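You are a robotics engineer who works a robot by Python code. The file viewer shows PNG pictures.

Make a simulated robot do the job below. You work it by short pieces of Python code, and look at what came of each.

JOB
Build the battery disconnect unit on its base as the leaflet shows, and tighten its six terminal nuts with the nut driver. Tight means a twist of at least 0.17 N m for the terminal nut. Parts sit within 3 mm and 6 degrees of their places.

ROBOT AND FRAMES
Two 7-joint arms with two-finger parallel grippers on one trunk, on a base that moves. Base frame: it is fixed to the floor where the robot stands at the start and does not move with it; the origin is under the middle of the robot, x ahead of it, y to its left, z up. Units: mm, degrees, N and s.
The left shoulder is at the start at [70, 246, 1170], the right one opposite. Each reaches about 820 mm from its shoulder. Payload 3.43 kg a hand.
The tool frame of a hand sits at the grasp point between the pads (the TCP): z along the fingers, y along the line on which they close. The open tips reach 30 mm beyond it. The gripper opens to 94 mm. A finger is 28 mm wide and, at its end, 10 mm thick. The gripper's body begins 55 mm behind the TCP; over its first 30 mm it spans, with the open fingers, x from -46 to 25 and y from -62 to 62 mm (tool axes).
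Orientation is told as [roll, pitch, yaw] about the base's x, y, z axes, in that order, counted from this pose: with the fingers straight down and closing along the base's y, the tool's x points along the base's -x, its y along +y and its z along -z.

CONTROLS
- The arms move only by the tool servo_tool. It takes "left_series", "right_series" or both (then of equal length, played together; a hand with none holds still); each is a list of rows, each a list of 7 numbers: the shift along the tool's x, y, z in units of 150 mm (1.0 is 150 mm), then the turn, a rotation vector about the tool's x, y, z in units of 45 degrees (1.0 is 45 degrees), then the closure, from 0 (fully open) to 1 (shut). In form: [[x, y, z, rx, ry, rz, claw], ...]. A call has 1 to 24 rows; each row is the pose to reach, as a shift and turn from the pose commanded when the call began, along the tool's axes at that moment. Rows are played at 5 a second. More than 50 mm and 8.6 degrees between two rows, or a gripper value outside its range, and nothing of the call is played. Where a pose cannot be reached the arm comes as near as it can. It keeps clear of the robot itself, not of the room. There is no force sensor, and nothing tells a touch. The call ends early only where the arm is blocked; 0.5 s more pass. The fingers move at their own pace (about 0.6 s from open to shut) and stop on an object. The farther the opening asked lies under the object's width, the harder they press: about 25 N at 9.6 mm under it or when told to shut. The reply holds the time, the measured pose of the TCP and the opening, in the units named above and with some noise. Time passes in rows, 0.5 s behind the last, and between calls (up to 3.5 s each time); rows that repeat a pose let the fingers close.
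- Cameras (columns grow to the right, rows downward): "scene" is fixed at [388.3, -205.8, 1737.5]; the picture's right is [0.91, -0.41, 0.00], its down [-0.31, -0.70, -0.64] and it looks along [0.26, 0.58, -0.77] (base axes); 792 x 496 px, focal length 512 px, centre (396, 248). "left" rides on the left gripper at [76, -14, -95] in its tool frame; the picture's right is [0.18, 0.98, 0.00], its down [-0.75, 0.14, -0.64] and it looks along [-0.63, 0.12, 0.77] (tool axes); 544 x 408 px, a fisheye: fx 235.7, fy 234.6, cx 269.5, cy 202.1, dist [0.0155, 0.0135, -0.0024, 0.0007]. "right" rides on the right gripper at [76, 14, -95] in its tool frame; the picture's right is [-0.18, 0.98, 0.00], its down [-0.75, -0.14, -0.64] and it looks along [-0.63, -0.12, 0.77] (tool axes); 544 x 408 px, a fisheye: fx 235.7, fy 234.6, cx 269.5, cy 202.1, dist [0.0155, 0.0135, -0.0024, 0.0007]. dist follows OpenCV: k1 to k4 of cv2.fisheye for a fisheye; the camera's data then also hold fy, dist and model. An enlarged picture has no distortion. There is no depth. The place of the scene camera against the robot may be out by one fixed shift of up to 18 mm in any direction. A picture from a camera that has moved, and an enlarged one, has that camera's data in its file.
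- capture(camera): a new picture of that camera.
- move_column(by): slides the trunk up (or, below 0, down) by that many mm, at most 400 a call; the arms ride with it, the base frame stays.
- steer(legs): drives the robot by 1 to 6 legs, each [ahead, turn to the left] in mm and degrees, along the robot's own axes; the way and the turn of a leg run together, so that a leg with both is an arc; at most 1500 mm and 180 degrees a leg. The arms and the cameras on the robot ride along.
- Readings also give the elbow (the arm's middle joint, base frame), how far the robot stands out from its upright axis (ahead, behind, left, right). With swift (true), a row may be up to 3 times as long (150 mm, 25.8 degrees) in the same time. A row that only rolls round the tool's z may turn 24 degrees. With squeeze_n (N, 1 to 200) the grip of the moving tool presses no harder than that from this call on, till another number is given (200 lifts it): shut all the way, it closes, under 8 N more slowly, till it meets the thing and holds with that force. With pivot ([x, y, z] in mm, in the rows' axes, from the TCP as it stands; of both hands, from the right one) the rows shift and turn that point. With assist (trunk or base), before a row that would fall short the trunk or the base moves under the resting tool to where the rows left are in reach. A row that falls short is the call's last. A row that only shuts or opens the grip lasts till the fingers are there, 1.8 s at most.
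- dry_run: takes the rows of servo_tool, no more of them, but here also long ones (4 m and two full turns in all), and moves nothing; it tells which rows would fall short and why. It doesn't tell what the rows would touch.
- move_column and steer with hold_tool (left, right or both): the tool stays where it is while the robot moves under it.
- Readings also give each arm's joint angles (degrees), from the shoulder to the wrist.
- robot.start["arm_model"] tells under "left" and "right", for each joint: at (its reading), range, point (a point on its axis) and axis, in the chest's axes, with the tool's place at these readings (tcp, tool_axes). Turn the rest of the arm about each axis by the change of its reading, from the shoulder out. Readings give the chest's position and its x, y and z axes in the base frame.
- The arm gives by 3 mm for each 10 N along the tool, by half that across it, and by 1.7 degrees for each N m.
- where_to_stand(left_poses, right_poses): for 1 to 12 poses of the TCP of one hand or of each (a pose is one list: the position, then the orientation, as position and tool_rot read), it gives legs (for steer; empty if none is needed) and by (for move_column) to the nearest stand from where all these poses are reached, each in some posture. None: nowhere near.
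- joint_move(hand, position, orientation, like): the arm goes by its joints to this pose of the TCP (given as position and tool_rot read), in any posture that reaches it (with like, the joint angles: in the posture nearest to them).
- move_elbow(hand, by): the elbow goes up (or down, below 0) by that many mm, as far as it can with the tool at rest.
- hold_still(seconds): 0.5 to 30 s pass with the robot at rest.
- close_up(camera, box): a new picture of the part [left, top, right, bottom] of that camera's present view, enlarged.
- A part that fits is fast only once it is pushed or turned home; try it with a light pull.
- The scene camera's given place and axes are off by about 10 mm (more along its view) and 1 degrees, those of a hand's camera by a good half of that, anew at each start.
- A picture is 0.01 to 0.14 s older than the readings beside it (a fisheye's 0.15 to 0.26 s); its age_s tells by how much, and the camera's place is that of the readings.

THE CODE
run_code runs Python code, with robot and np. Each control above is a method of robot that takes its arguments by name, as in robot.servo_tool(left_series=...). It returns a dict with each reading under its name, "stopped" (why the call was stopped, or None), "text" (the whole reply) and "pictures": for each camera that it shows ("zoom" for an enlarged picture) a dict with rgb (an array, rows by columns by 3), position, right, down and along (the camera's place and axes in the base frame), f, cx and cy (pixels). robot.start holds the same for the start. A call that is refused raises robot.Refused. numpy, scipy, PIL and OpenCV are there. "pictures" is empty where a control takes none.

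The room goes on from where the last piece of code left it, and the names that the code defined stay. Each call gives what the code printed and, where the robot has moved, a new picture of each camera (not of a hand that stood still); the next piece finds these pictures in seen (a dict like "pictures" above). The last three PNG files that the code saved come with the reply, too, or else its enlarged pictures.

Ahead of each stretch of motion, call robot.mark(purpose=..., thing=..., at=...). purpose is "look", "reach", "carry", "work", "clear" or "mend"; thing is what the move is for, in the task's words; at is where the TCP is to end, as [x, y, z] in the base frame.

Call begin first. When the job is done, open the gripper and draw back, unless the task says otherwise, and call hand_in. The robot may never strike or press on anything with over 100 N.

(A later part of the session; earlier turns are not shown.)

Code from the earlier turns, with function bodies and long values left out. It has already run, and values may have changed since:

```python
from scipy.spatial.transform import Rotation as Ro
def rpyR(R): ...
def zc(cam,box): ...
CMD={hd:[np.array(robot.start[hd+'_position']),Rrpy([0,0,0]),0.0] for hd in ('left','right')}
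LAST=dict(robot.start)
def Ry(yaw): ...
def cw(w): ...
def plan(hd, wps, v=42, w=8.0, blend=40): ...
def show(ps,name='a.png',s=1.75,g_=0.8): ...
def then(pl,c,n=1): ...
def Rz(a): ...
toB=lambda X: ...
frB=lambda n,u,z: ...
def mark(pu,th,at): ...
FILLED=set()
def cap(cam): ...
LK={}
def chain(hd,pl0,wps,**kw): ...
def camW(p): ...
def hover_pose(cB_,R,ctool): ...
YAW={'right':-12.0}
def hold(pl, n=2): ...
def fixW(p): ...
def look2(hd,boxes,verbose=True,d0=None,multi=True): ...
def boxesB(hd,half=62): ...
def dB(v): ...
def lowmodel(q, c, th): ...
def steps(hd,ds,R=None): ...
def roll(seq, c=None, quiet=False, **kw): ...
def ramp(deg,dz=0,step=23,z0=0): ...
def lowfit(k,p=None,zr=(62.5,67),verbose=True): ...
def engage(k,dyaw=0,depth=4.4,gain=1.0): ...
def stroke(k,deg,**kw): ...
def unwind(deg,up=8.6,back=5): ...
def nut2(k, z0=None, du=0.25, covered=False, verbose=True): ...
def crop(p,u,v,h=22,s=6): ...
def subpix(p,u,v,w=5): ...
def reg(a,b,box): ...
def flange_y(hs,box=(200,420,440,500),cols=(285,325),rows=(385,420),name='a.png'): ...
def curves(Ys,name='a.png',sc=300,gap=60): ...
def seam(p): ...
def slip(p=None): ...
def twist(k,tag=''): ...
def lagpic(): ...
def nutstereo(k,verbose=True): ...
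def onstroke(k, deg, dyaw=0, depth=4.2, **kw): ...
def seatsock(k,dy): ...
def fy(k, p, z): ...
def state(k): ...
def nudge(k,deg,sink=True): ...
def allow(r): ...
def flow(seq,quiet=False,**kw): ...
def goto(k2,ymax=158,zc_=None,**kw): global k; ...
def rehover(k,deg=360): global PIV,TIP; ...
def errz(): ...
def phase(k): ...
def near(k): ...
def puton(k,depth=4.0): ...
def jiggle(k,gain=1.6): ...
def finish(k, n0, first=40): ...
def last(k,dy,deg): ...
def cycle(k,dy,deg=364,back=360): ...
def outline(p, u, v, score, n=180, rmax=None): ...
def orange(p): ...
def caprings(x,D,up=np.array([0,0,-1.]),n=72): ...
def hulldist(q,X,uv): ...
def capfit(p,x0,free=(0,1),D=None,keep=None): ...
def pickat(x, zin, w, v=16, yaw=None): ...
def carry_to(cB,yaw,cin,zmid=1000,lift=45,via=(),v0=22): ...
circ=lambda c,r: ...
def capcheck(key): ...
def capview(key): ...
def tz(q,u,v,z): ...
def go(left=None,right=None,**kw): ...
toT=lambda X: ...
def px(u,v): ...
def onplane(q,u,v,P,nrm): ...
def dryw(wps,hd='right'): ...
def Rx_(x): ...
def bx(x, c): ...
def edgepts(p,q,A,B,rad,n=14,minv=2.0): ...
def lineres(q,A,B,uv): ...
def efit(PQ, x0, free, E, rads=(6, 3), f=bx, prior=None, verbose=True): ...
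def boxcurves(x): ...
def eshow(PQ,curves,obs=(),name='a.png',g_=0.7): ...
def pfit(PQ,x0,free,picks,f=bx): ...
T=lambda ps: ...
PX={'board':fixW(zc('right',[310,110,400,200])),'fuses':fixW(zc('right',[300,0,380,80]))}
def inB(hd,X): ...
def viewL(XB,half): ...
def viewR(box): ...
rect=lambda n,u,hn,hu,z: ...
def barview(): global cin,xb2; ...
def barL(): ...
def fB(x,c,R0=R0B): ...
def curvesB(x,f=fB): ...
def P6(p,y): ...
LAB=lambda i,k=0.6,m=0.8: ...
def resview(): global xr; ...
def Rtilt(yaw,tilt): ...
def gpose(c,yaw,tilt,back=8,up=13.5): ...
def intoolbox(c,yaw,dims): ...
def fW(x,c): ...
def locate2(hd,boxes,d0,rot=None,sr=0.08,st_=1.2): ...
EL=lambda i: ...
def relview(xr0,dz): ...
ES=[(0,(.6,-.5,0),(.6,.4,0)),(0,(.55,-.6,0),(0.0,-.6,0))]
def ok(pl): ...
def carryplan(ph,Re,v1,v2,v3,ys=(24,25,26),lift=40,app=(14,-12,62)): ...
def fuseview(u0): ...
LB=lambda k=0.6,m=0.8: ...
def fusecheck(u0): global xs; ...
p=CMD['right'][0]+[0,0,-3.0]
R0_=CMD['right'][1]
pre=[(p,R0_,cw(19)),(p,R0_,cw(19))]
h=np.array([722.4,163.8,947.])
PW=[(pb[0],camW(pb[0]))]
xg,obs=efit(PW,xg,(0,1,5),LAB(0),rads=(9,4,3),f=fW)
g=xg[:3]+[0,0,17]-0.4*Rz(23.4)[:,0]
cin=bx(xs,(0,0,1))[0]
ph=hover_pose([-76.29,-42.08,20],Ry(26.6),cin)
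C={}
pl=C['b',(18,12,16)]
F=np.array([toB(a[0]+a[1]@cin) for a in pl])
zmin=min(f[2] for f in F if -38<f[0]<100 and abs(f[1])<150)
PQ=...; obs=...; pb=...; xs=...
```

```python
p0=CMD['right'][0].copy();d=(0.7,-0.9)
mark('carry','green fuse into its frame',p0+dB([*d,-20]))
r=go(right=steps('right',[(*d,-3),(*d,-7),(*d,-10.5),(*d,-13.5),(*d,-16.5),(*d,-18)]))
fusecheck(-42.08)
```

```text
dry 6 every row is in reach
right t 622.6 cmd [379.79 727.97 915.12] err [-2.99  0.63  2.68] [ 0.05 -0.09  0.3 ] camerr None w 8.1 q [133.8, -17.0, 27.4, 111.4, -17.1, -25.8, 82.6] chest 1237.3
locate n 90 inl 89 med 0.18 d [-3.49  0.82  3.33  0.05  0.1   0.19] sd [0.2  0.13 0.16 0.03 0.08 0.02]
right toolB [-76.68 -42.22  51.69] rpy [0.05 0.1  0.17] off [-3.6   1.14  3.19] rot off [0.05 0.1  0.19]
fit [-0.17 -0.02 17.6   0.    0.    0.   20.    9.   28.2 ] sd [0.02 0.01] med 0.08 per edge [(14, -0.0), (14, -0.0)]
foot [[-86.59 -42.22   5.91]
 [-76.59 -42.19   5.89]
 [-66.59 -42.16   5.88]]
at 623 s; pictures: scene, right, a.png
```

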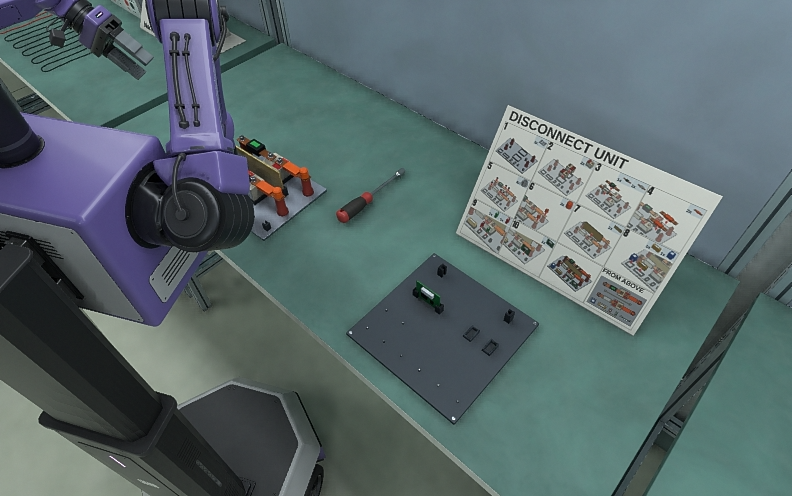

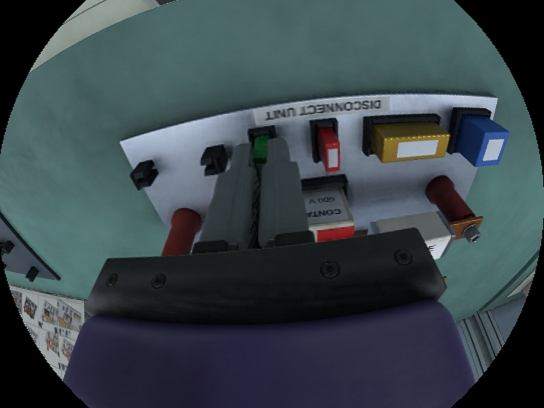

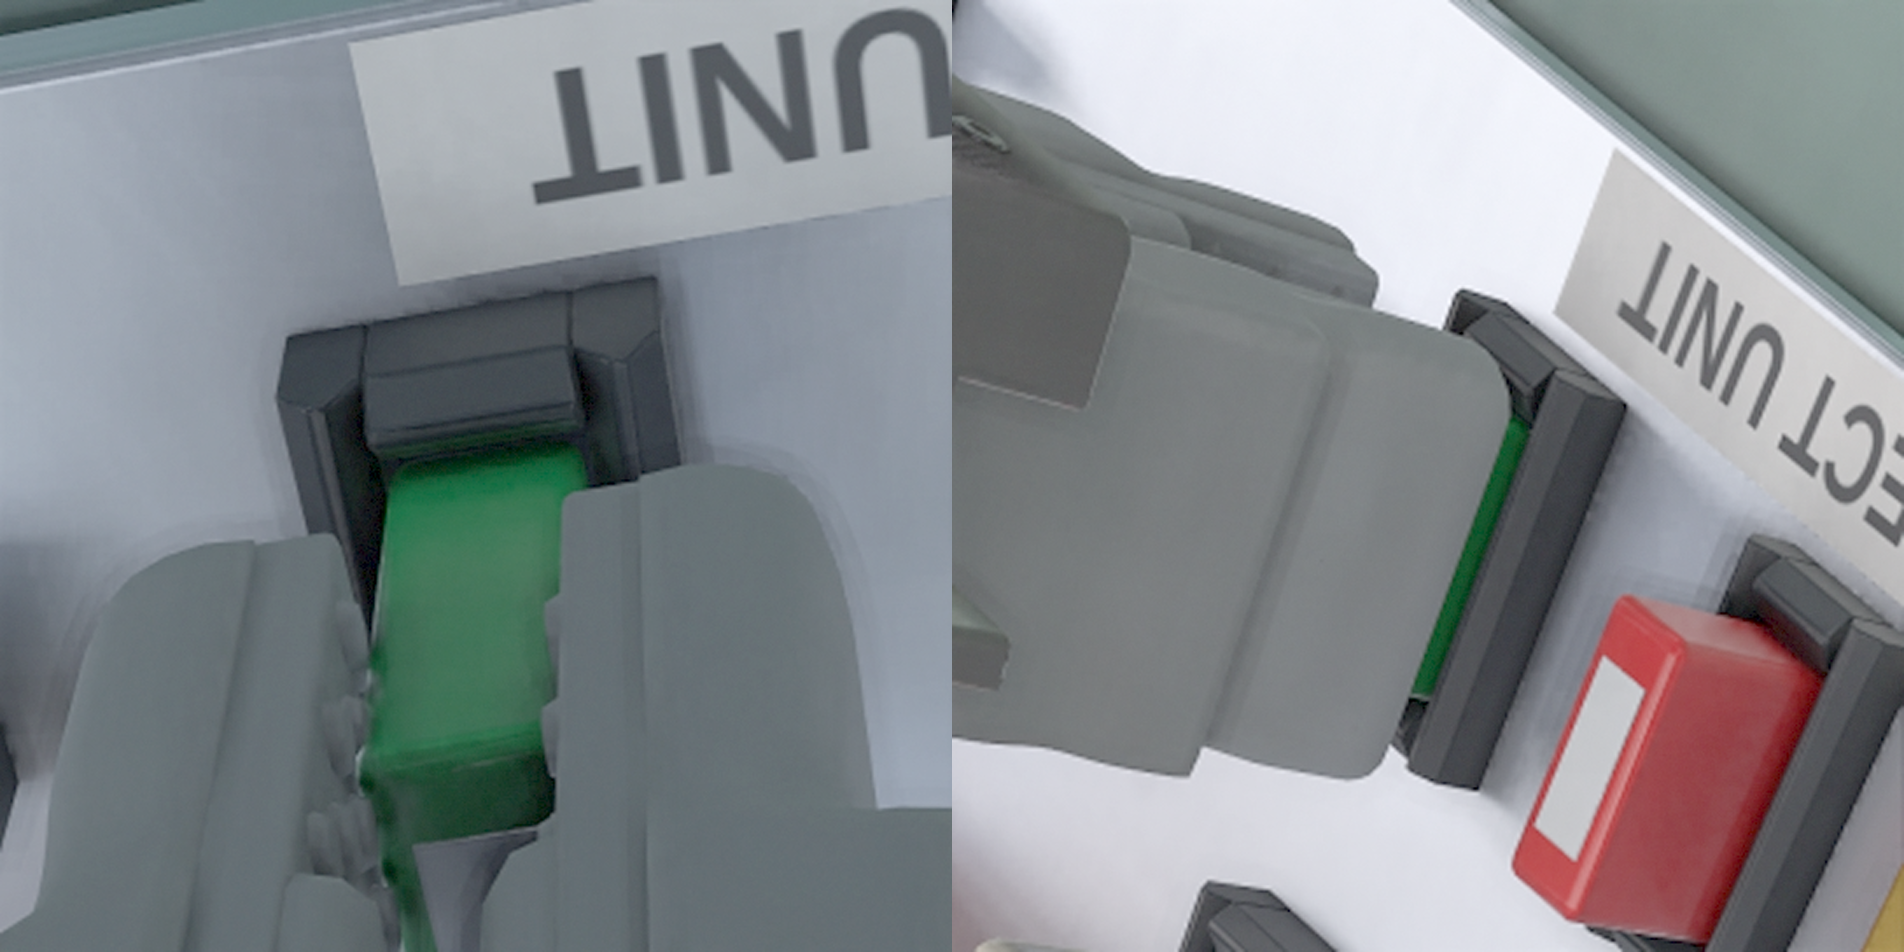

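```python
mark('work','press green fuse home',CMD['right'][0]+[0,0,-2])
r=go(right=steps('right',[(0,0,-2.6),(0,0,-5),(0,0,-7.2),(0,0,-9.0)]))
fusecheck(-42.08);zp=LAST['right_position'][2]-CMD['right'][0][2]+0.6
if LK['right']['t'][2]<47.3:
    mark('work','light pull on green fuse',CMD['right'][0]+[0,0,zp+2.3])
    r=go(right=steps('right',[(0,0,4),(0,0,zp),(0,0,zp+2.1),(0,0,zp+2.4)]))
    fusecheck(-42.08)
```

```text
dry 4 every row is in reach
right t 623.7 cmd [379.79 727.97 906.12] err [-2.49 -0.17  6.28] [ 0.22 -0.22  0.2 ] camerr None w 8.1 q [132.1, -16.0, 27.6, 110.9, -22.0, -25.8, 86.4] chest 1237.4
locate n 88 inl 82 med 0.21 d [-3.86  0.64  6.36  0.14 -0.04  0.21] sd [0.19 0.14 0.16 0.03 0.09 0.02]
right toolB [-76.82 -42.23  45.88] rpy [ 0.14 -0.04  0.19] off [-3.73  1.12  6.38] rot off [ 0.14 -0.04  0.21]
fit [-0.2  -0.02 17.6   0.    0.    0.   20.    9.   28.2 ] sd [0.02 0.01] med 0.12 per edge [(14, -0.0), (14, 0.0)]
foot [[-86.58 -42.17   0.07]
 [-76.58 -42.14   0.08]
 [-66.58 -42.11   0.09]]
dry 4 every row is in reach
right t 624.8 cmd [379.79 727.97 915.4 ] err [-2.19 -0.07 -2.8 ] [-0.    0.22  0.2 ] camerr None w 8.1 q [132.3, -15.6, 27.8, 111.3, -21.8, -25.9, 86.1] chest 1236.5
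locate n 87 inl 84 med 0.19 d [-3.21  0.65 -2.55  0.12  0.23  0.26] sd [0.2  0.13 0.16 0.03 0.09 0.02]
right toolB [-76.61 -42.2   45.91] rpy [0.12 0.23 0.24] off [-3.52  1.16 -2.87] rot off [0.12 0.23 0.26]
fit [-0.2 -0.  17.6  0.   0.   0.  20.   9.  28.2] sd [0.02 0.01] med 0.09 per edge [(14, 0.0), (14, 0.0)]
foot [[-86.59 -42.15   0.15]
 [-76.59 -42.1    0.11]
 [-66.59 -42.06   0.07]]
at 625 s; pictures: scene, right, a.png
```

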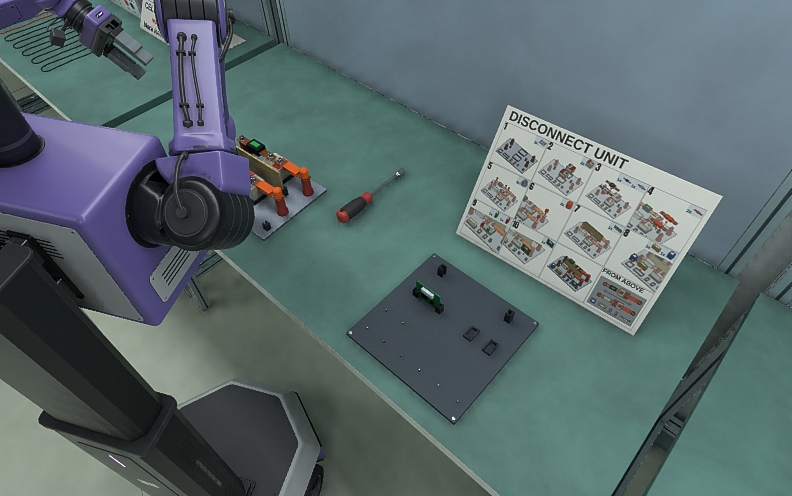

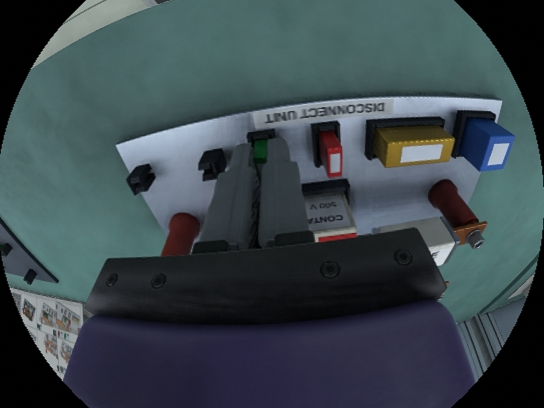

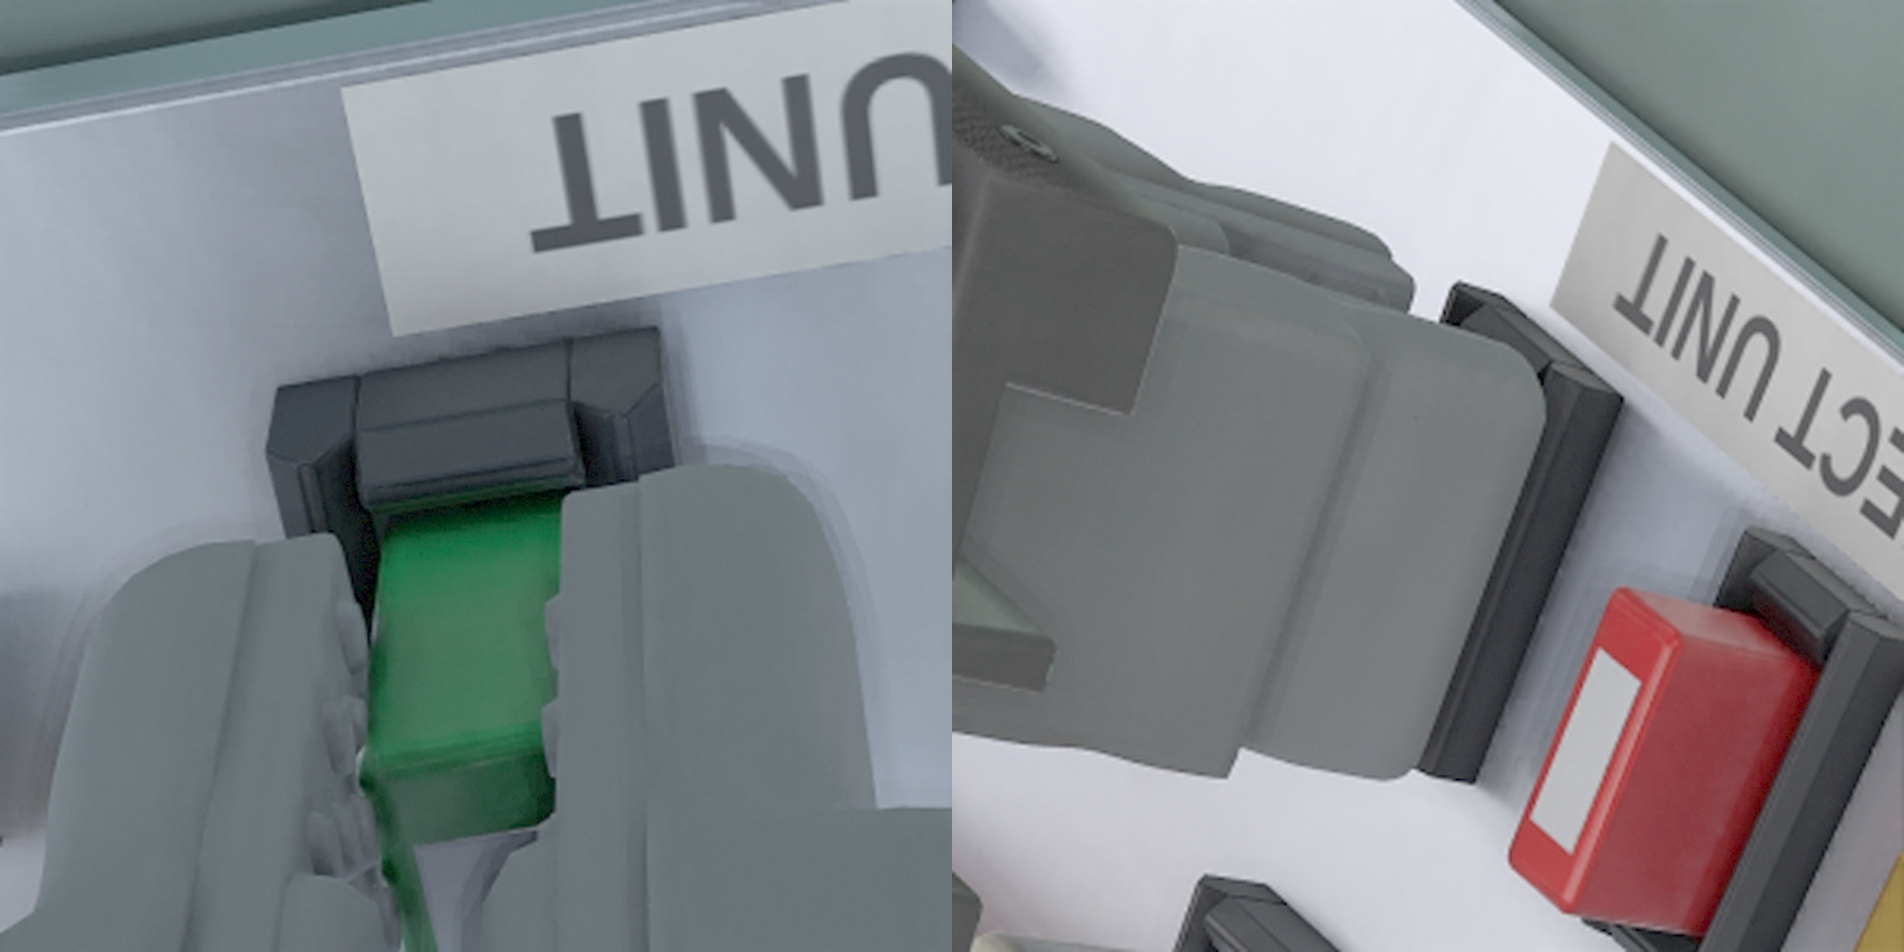

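```python
FILLED.add('gf')
PB_=[(PX[k],PX[k]) for k in ('board','board2','board3','board4')]
xp=pfit(PB_,[661,307,918,0,0,113.4,60,2,50],(0,1,2,5,6,7),[(0,(1,-1,0),459,458),(0,(1,1,0),481,456),(0,(-1,-1,0),414,939),(0,(-1,1,0),431,937),(2,(1,1,0),225,678),(2,(1,-1,0),223,691),(2,(-1,1,0),740,599),(2,(-1,-1,0),735,615)],f=fW)
eshow(PB_,curvesB(xp,fW))
p=CMD['right'][0];e=frB(-76.3+2.5,-105.4-1,0)
for y in (26.6,116.6,-63.4):
    print(y,dryw([(p+[0,0,70],26.6),(e+[0,0,125],y),(e+[0,0,95],y),(e+[0,0,55],y)]))
```

```text
pfit [660.65 306.1  917.67   0.     0.   113.52  60.63   1.9   50.  ] [ 0.8  4.2  0.1  3.6  0.7  5.1  0.9  5.1 -4.6 -1.3 -5.  -1.  -3.2 -1.7 -4.8 -2.2]
26.6 every row is in reach
116.6 every row is in reach
-63.4 every row is in reach
at 625 s; pictures: scene, a.png
```

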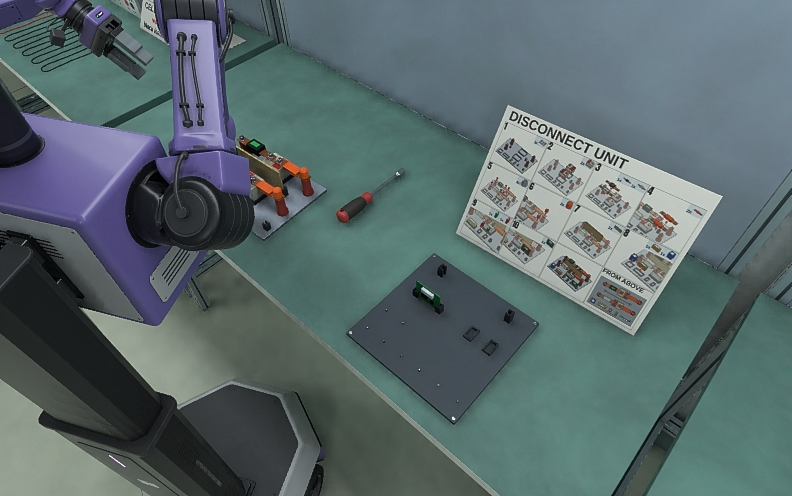

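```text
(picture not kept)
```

```python
p=CMD['right'][0]+[0,0,-2.6];R0_=CMD['right'][1]
pre=[(p,R0_,cw(19)),(p,R0_,cw(19))]
h=np.array([661.6,306.2,966.])
for v in (((480,690,998),(600,520,996)),((500,710,1000),(625,530,996))):
    wps=[(p+[0,0,30],R0_,cw(19),34),(p+dB([6,-12,78]),Ry(26.4),cw(22),49),(v[0],Ry(25.5),cw(45),48),(v[1],Ry(24.5),cw(78),48),(h+[-4,22,14],Ry(23.5),cw(78),45),(h,Ry(23.5),cw(78),18)]
    pl=hold(chain('right',pre,wps,blend=40,w=8.4),2);s_=ok(pl);print(len(pl),s_,[toB(a[0]).round() for a in pl[:9]],[a[0].round() for a in pl[-6:]])
    if 'every' in s_ and len(pl)<=24: break
else: raise SystemExit
mark('reach','board',h)
r=go(right=pl);YAW['right']=23.5
pb=[zc('right',[195,75,335,215])];PQ=T(pb)
R0P=Rz(90)
def fP(x,c): return x[:3]+(np.atleast_2d(np.array(c,float))*[x[6]/2,x[7]/2,x[8]])@(Rx_(x)@R0P).T
xq=np.array([0,0,48,0,-2,0,60,2,50.]);eshow(PQ,curvesB(xq,fP),g_=0.55);print(fP(xq,[(1,0,0),(0,1,0),(0,0,1)]))
```

```text
20 every row is in reach [array([-73., -43.,  46.]), array([-73., -43.,  46.]), array([-73., -43.,  57.]), array([-71., -47.,  90.]), array([-55., -68., 125.]), array([ -23., -100.,  129.]), array([   0., -140.,  131.]), array([   9., -186.,  131.]), array([  16., -231.,  130.])] [array([649., 358., 982.]), array([658., 324., 977.]), array([661., 311., 969.]), array([661., 307., 966.]), array([662., 306., 966.]), array([662., 306., 966.])]
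dry 20 every row is in reach
right t 629.3 cmd [661.6 306.2 966. ] err [-0.7 -0.4  0. ] [0.  0.  0.3] camerr None w 77.4 q [166.3, 32.1, -53.3, 126.4, -13.2, -23.9, -9.1] chest 1237.1
[[ 0.   30.   48.  ]
 [-1.    0.   47.97]
 [-1.74  0.   97.97]]
at 629 s; pictures: scene, right, a.png
```

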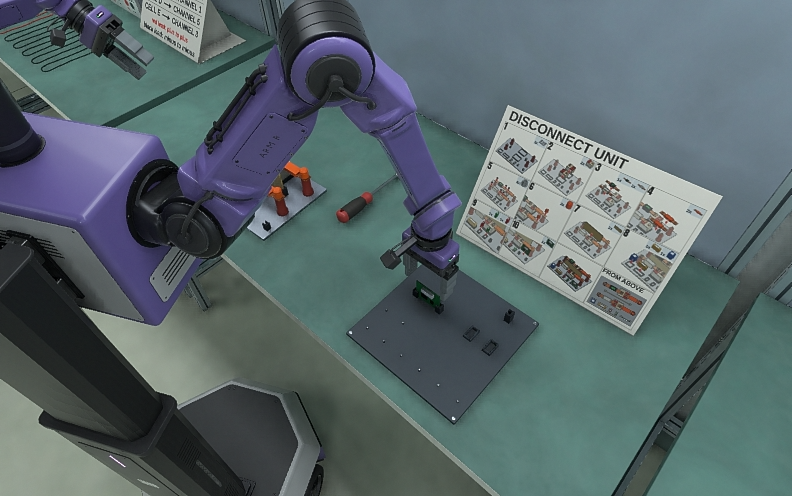

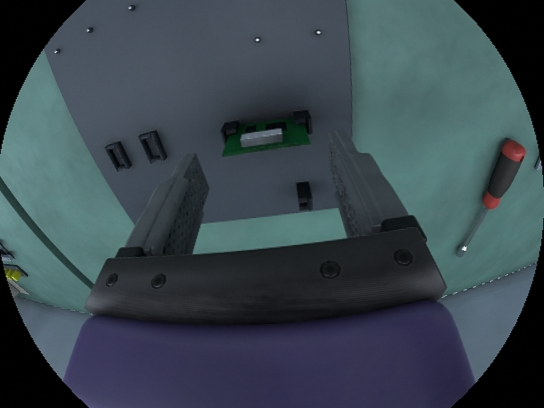

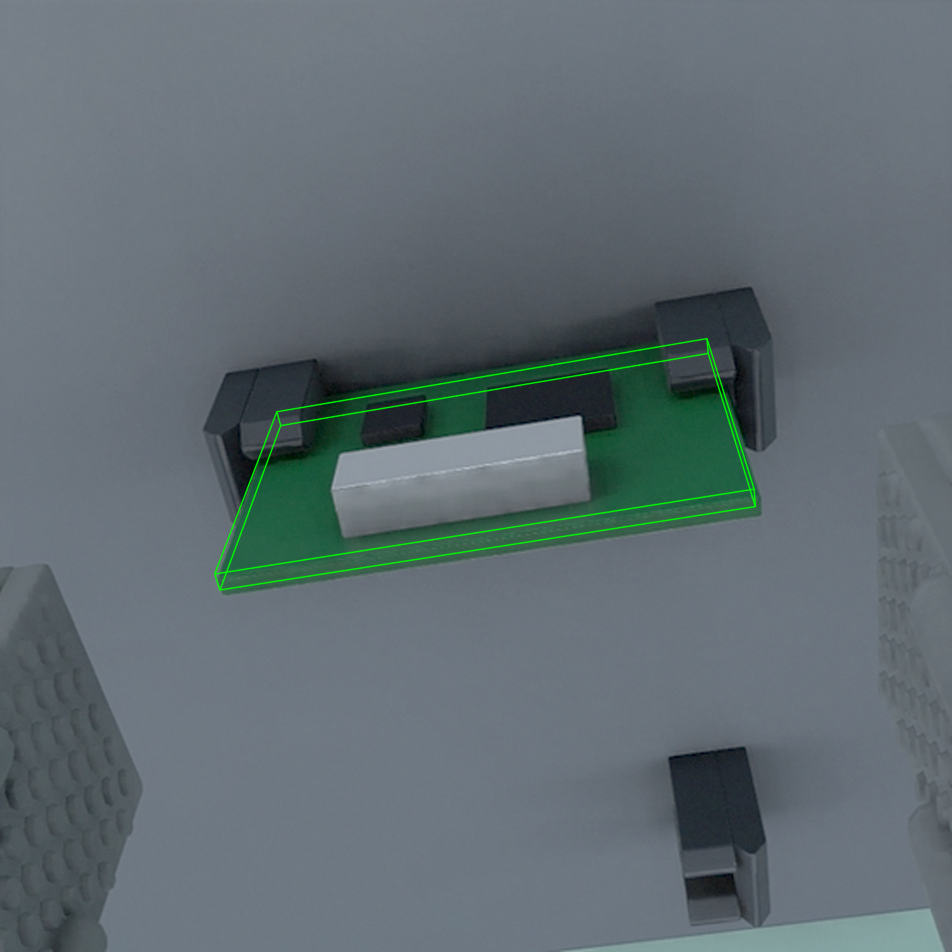

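```python
pb=[zc('right',[212,82,322,192])];PQ=T(pb)
xq=np.array([-0.9,0.4,48,0,0,0,60,2,50.])
EP=[(0,(.9,1,0),(-.9,1,0)),(0,(.9,-1,0),(-.9,-1,0)),(0,(1,-1,0.04),(1,-1,0.4)),(0,(-1,-1,0.04),(-1,-1,0.4)),(0,(.65,-1,1),(-.65,-1,1))]
xq,obs=efit(PQ,xq,(0,1,4,5),EP,rads=(6,4,3),f=fP)
xq2,obs=efit(PQ,xq,(0,1,2,4,5,7),EP,rads=(4,3),f=fP)
eshow(PQ,curvesB(xq2,fP),obs,g_=0.5)
# joint fit with the earlier side views, each view with its own small shift
def fWl(x,c): return x[:3]+(np.atleast_2d(np.array(c,float))*[x[6]/2,x[7]/2,x[8]])@(Ry(x[5])@Ro.from_rotvec([np.radians(x[3]),0,0]).as_matrix()).T
for i in (0,1):
    x=xp.copy();x[6:9]=[60,2,50]
    x,o=efit(PB_,x,(0,1,2,3,5),[(i,(.9,-1,0),(-.8,-1,0)),(i,(.9,1,0),(-.8,1,0)),(i,(1,1,0.04),(1,1,.35)),(i,(1,-1,0.04),(1,-1,.5)),(i,(-1,-1,0.2),(-1,-1,.45)),(i,(.4,-1,1),(-.7,-1,1))],rads=(12,6,3),f=fWl)
```

```text
fit [-0.92  0.55 48.    0.   -0.17  0.6  60.    2.   50.  ] sd [0.04 0.05 0.07 0.11] med 0.68 per edge [(14, -0.6), (10, 0.9), (14, 0.6), (14, -1.4), (14, -0.1)]
fit [-0.53  0.53 47.35  0.   -0.57  0.35 60.    2.34 50.  ] sd [0.07 0.03 0.17 0.07 0.08 0.06] med 0.13 per edge [(14, 0.0), (9, 0.1), (14, 0.0), (14, -0.0), (14, 0.0)]
fit [661.97 304.45 918.72   1.99   0.   113.42  60.     2.    50.  ] sd [0.41 0.32 0.71 0.09 0.1 ] med 0.26 per edge [(14, 0.4), (14, -0.5), (14, -0.2), (14, 0.2), (14, 0.1), (14, 0.1)]
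fit [662.19 304.6  919.91   1.98   0.   113.56  60.     2.    50.  ] sd [0.45 0.37 0.57 0.11 0.11] med 0.23 per edge [(13, 0.4), (13, -0.6), (14, -0.1), (14, 0.1), (14, 0.2), (14, 0.1)]
at 629 s; pictures: a.png
```

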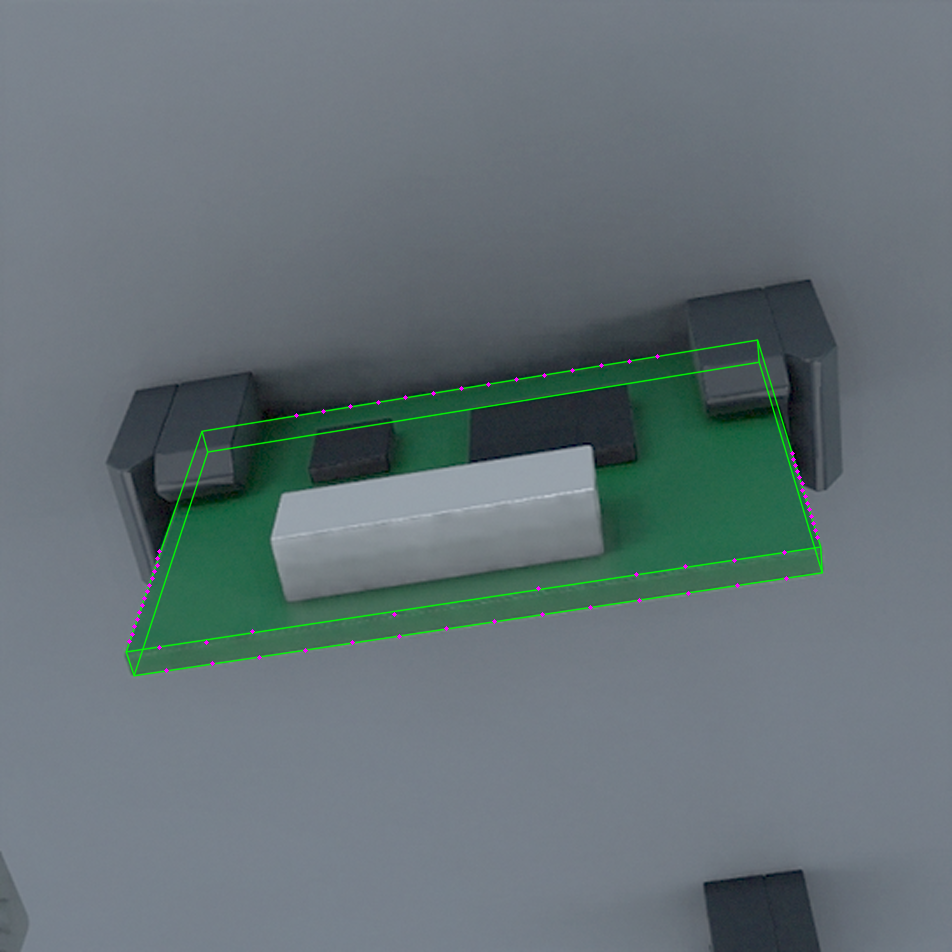

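```python
xq=xq2.copy();xq[8]=52;xq[7]=2.4
xq,obs=efit(PQ,xq,(0,1,2,4,5),EP,rads=(4,3),f=fP)
p,R,_=CMD['right'];Rn=R@Rx_(xq);top=p+R@xq[:3];g=top-Rn@np.array([0,0,11.]);print(rpyR(Rn),g)
pl=hold(plan('right',[(g,Rn,cw(71),16)],w=8.4),1);mark('reach','board',g)
r=go(right=then(pl,1.0,2))
pb=[zc('right',[195,100,345,250])];PQ=T(pb)
xq[:6]=[0,0,11,0,0,0];eshow(PQ,curvesB(xq,fP),g_=0.5)
```

```text
fit [-0.4   0.54 47.14  0.   -1.45  0.37 60.    2.4  52.  ] sd [0.06 0.03 0.14 0.05 0.07] med 0.14 per edge [(14, 0.1), (9, -0.2), (14, -0.0), (14, 0.1), (14, -0.0)]
[ 0.   -1.45 23.13] [661.5  306.74 929.86]
dry 7 every row is in reach
right t 631.2 cmd [661.5  306.74 929.86] err [-0.8   0.56  0.54] [-0.11  0.    0.17] camerr None w 58.8 q [160.1, 36.9, -51.1, 125.0, -15.6, -15.7, -10.1] chest 1237.1
at 631 s; pictures: scene, right, a.png
```

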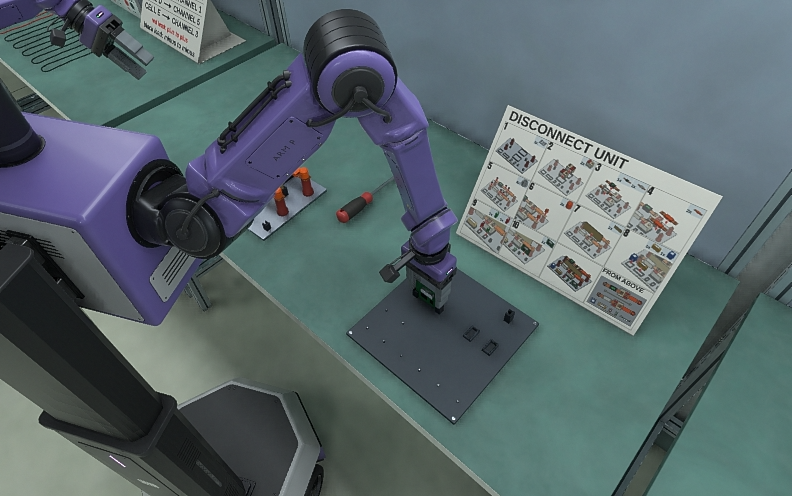

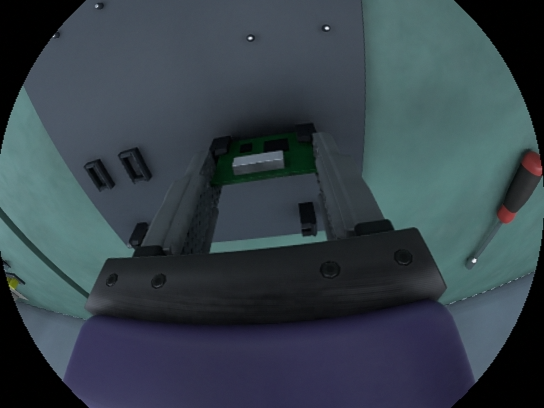

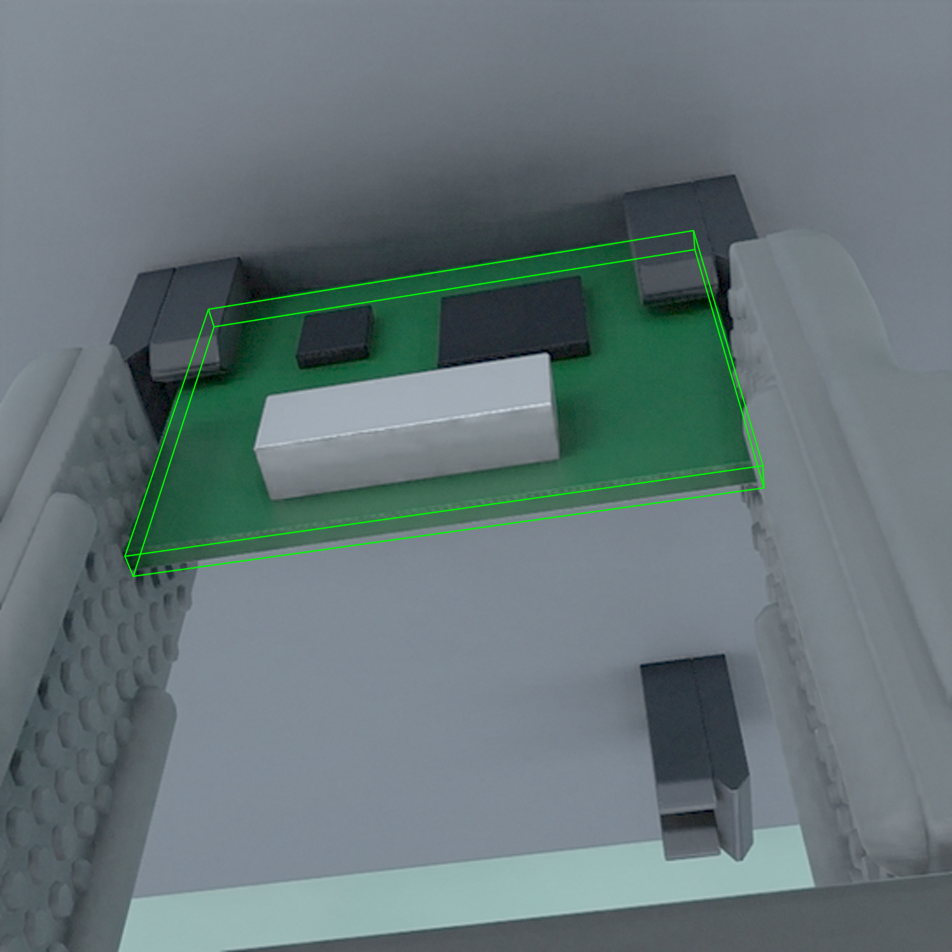

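```python
EP2=[(0,(.85,1,0),(-.8,1,0)),(0,(.85,-1,0),(-.85,-1,0)),(0,(.65,-1,1),(-.65,-1,1))]
xq[2]=11.5;xq,obs=efit(PQ,xq,(0,4,5),EP2,rads=(6,4,3),f=fP);eshow(PQ,curvesB(xq,fP),obs,g_=0.5)
cin=fP(xq,(0,0,1))[0];print(cin)
off=np.array([-3.2,1.1,-0.7]);Re=Ry(26.45)@Rx_(xq).T
ph=hover_pose([-76.29,-105.4,31],Re,cin);print(ph,rpyR(Re));C={}
def carry2(v2,v3,ys,app):
    p,R,_=CMD['right']
    wps=[(p-R[:,2]*42,None,None,20),(v2,Ry(ys[0]),None,48),(v3,Ry(ys[1]),None,48),(ph+dB(app),Re,None,42),(ph+[0,0,20],None,None,28),(ph,None,None,15)]
    return hold(plan('right',wps,blend=30,w=8.4),2)
for nm,a in dict(a=((620,500,1005),(510,640,1022)),b=((650,520,1005),(530,680,1024)),c=((660,540,1005),(530,710,1026))).items():
    for ys in ((24,26),(14,16),(5,8)):
        pl=carry2(*a,ys,(10,0,58));C[nm,ys]=pl;print(nm,ys,len(pl),ok(pl))
```

```text
fit [ 0.41  0.   11.5   0.   -0.49  0.01 60.    2.4  52.  ] sd [0.03 0.05 0.08] med 0.09 per edge [(14, 0.1), (14, 0.0), (14, -0.0)]
[-0.03 -0.   63.5 ]
[408.53 671.74 961.82] [ 0.    0.49 26.46]
a (24, 26) 19 every row is in reach
a (14, 16) 19 every row is in reach
a (5, 8) 19 every row is in reach
b (24, 26) 20 every row is in reach
b (14, 16) 20 every row is in reach
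b (5, 8) 20 every row is in reach
c (24, 26) 20 every row is in reach
c (14, 16) 20 every row is in reach
c (5, 8) 20 every row is in reach
at 631 s; pictures: scene, a.png
```

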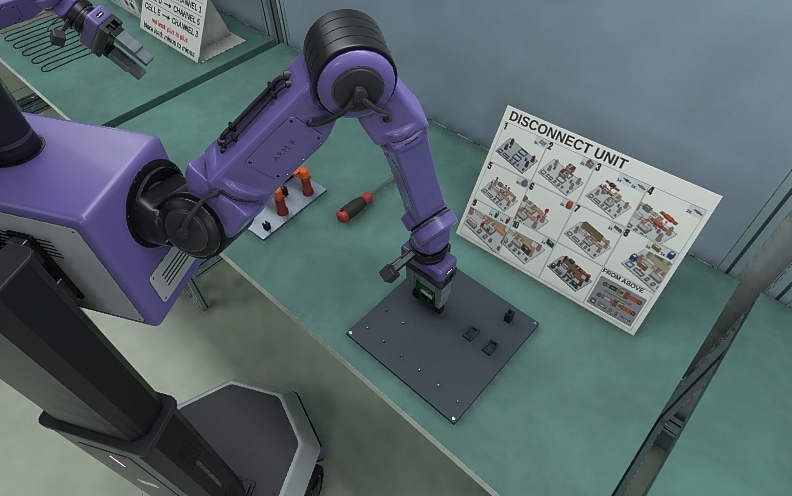

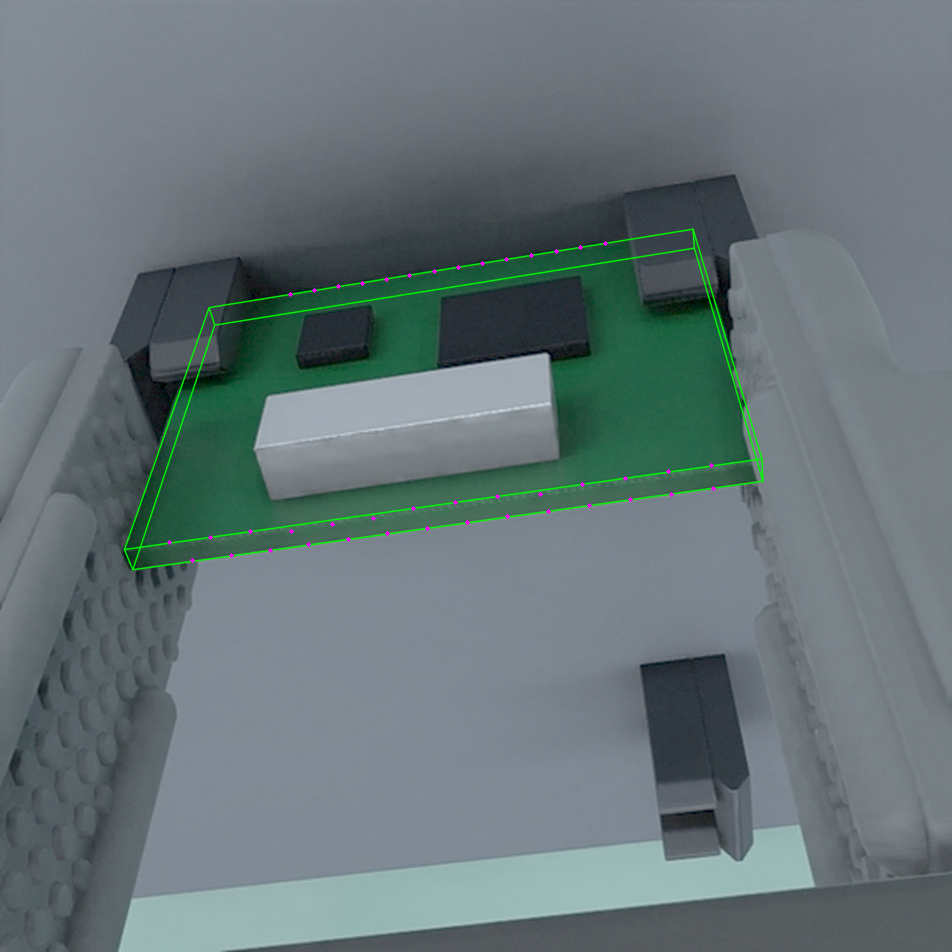

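```python
pl=C['a',(24,26)];W=np.array([a[0]+a[1]@cin for a in pl]);F=np.array([toB(w) for w in W]);print((W[:4]-W[0]).round(1),W[0],F[-11:].round())
zmin=min(f[2] for f in F if -45<f[0]<100 and abs(f[1])<180);print(zmin)
if zmin>83:
    mark('carry','board to its slots',ph)
    r=go(right=pl);YAW['right']=26.45
    show([cap('right'),cap('left')],'a.png')
```

```text
[[  0.    0.    0. ]
 [ -0.4  -0.2  17. ]
 [ -3.    9.8  36.5]
 [-12.5  53.5  45.2]] [662.86 307.33 872.42] [[  23. -272.   83.]
 [  14. -227.   87.]
 [   1. -184.   91.]
 [ -22. -151.   91.]
 [ -49. -122.   90.]
 [ -68. -107.   73.]
 [ -73. -107.   49.]
 [ -73. -107.   36.]
 [ -73. -107.   32.]
 [ -73. -107.   32.]
 [ -73. -107.   32.]]
91.02214259596701
dry 19 every row is in reach
right t 635.4 cmd [408.53 671.74 961.82] err [-0.83 -0.24 -1.12] [-0.23 -0.22 -0.06] camerr None w 58.8 q [147.6, -14.8, 23.2, 125.2, 3.9, -23.2, 58.5] chest 1236.0
at 635 s; pictures: scene, right, a.png
```

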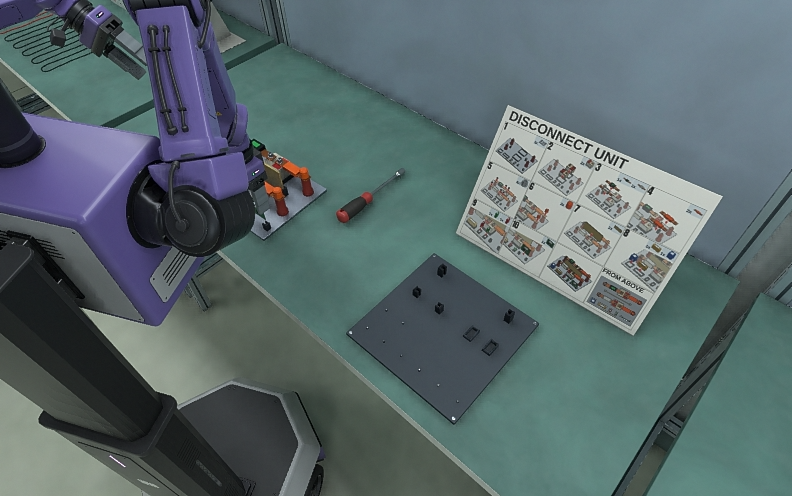

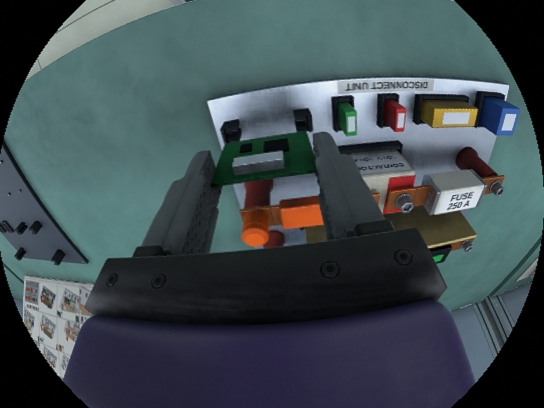

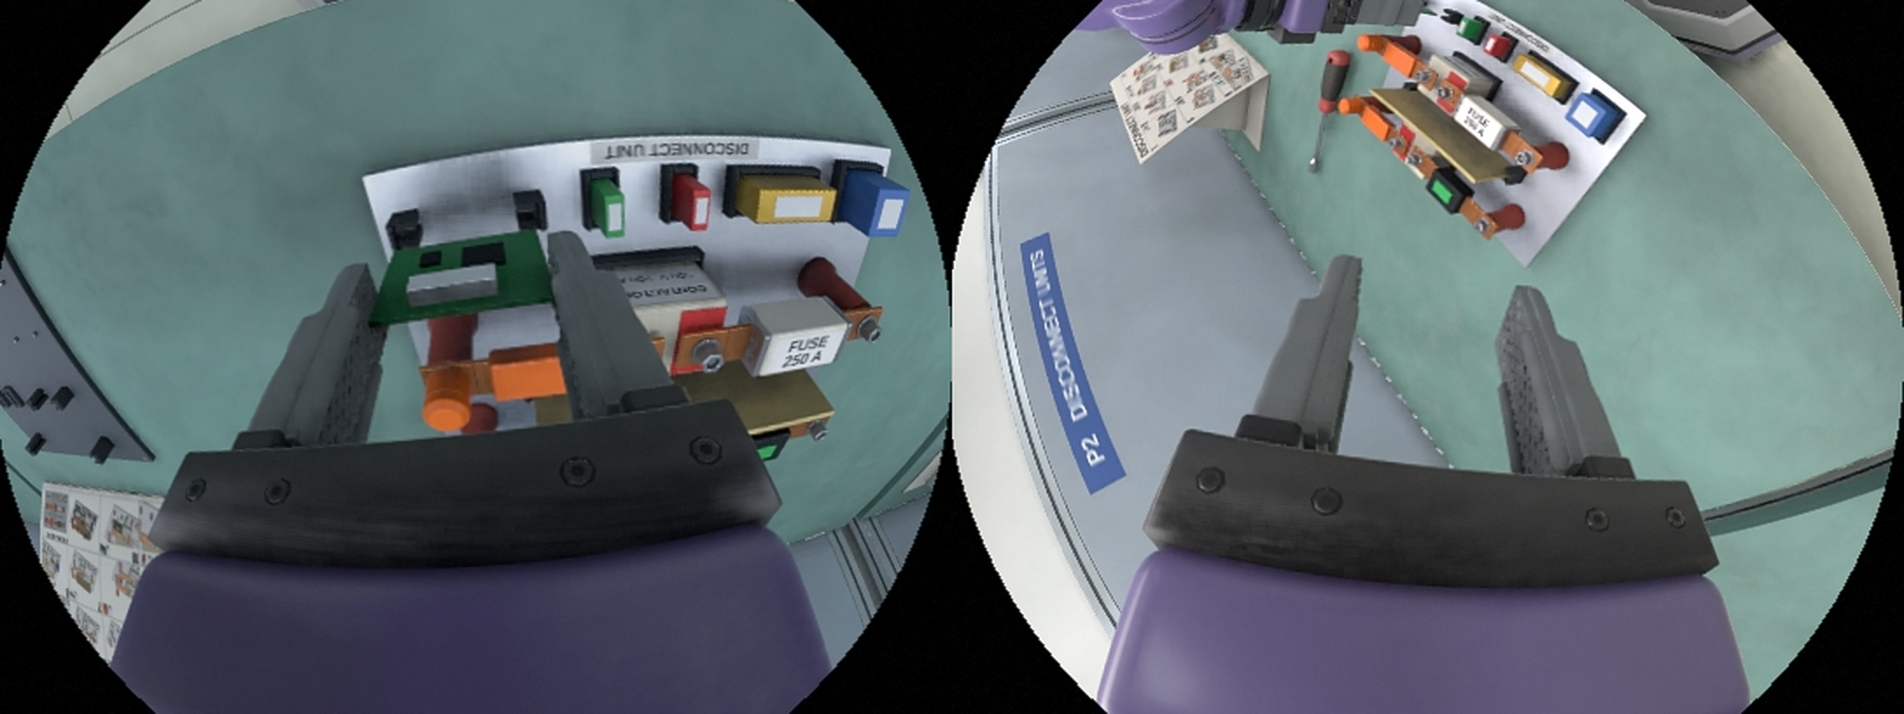

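```python
BOXP=[[195,75,305,185],[270,65,380,175],[350,65,450,165],[420,60,520,160]]
t,Rt=look2('right',BOXP,d0=np.array([-3,1,-0.9,0,0,0]))
pb=[zc('right',[195,100,345,250])];PQ=T(pb)
EP3=EP2[:2]+[(0,(.9,-1,1),(-.9,-1,1)),(0,(-1,-1,.55),(-1,-1,.92)),(0,(1,-1,.6),(1,-1,.92))]
xq,obs=efit(PQ,xq,(0,1,4,5),EP3,rads=(6,4,3),f=fP);eshow(PQ,curvesB(xq,fP),obs,g_=0.5,name='b.png')
def pcbview():
    V=[viewR([210,85,325,200]),viewL((-76,-80,25),13)]
    eshow(V,[inB('right',c) for c in curvesB(xq,fP)]+[rect(-76.29,-105.4+s*29.6,6.68,6,z) for s in (-1,1) for z in (0,)]+[rect(-76.29,-105.4,1.2,30,0)],g_=0.5)
    print('foot',inB('right',fP(xq,[(1,0,1),(0,0,1),(-1,0,1),(0,0,0)])))
tl,Rl=look2('left',boxesB('left'),d0=np.array([-3.8,2.3,-1.4,0,0,0]))
pcbview()
```

```text
locate n 174 inl 158 med 0.43 d [ 2.17 -2.81  0.25  0.67  1.16  0.3 ] sd [0.51 0.31 0.34 0.08 0.16 0.03]
right toolB [ -72.24 -107.85   93.87] rpy [0.67 1.65 0.16] off [ 0.34 -1.34 -1.32] rot off [0.67 1.16 0.3 ]
fit [ 0.22  0.05 11.5   0.   -0.3   0.23 60.    2.4  52.  ] sd [0.04 0.04 0.07 0.12] med 0.35 per edge [(14, 0.3), (8, -1.3), (14, -0.4), (14, -0.4), (14, 0.3)]
locate n 478 inl 477 med 0.18 d [-4.53  2.01 -1.14 -0.07 -0.37 -0.07] sd [0.26 0.17 0.26 0.03 0.04 0.01]
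left toolB [-60.18 226.24 292.9 ] rpy [-45.48  -4.6   19.11] off [-4.09  1.8  -0.48] rot off [-0.07 -0.37 -0.07]
foot [[ -73.98  -77.06   30.75]
 [ -74.03 -107.06   30.41]
 [ -74.08 -137.06   30.06]
 [ -72.8  -107.67   82.39]]
at 635 s; pictures: b.png, a.png
```

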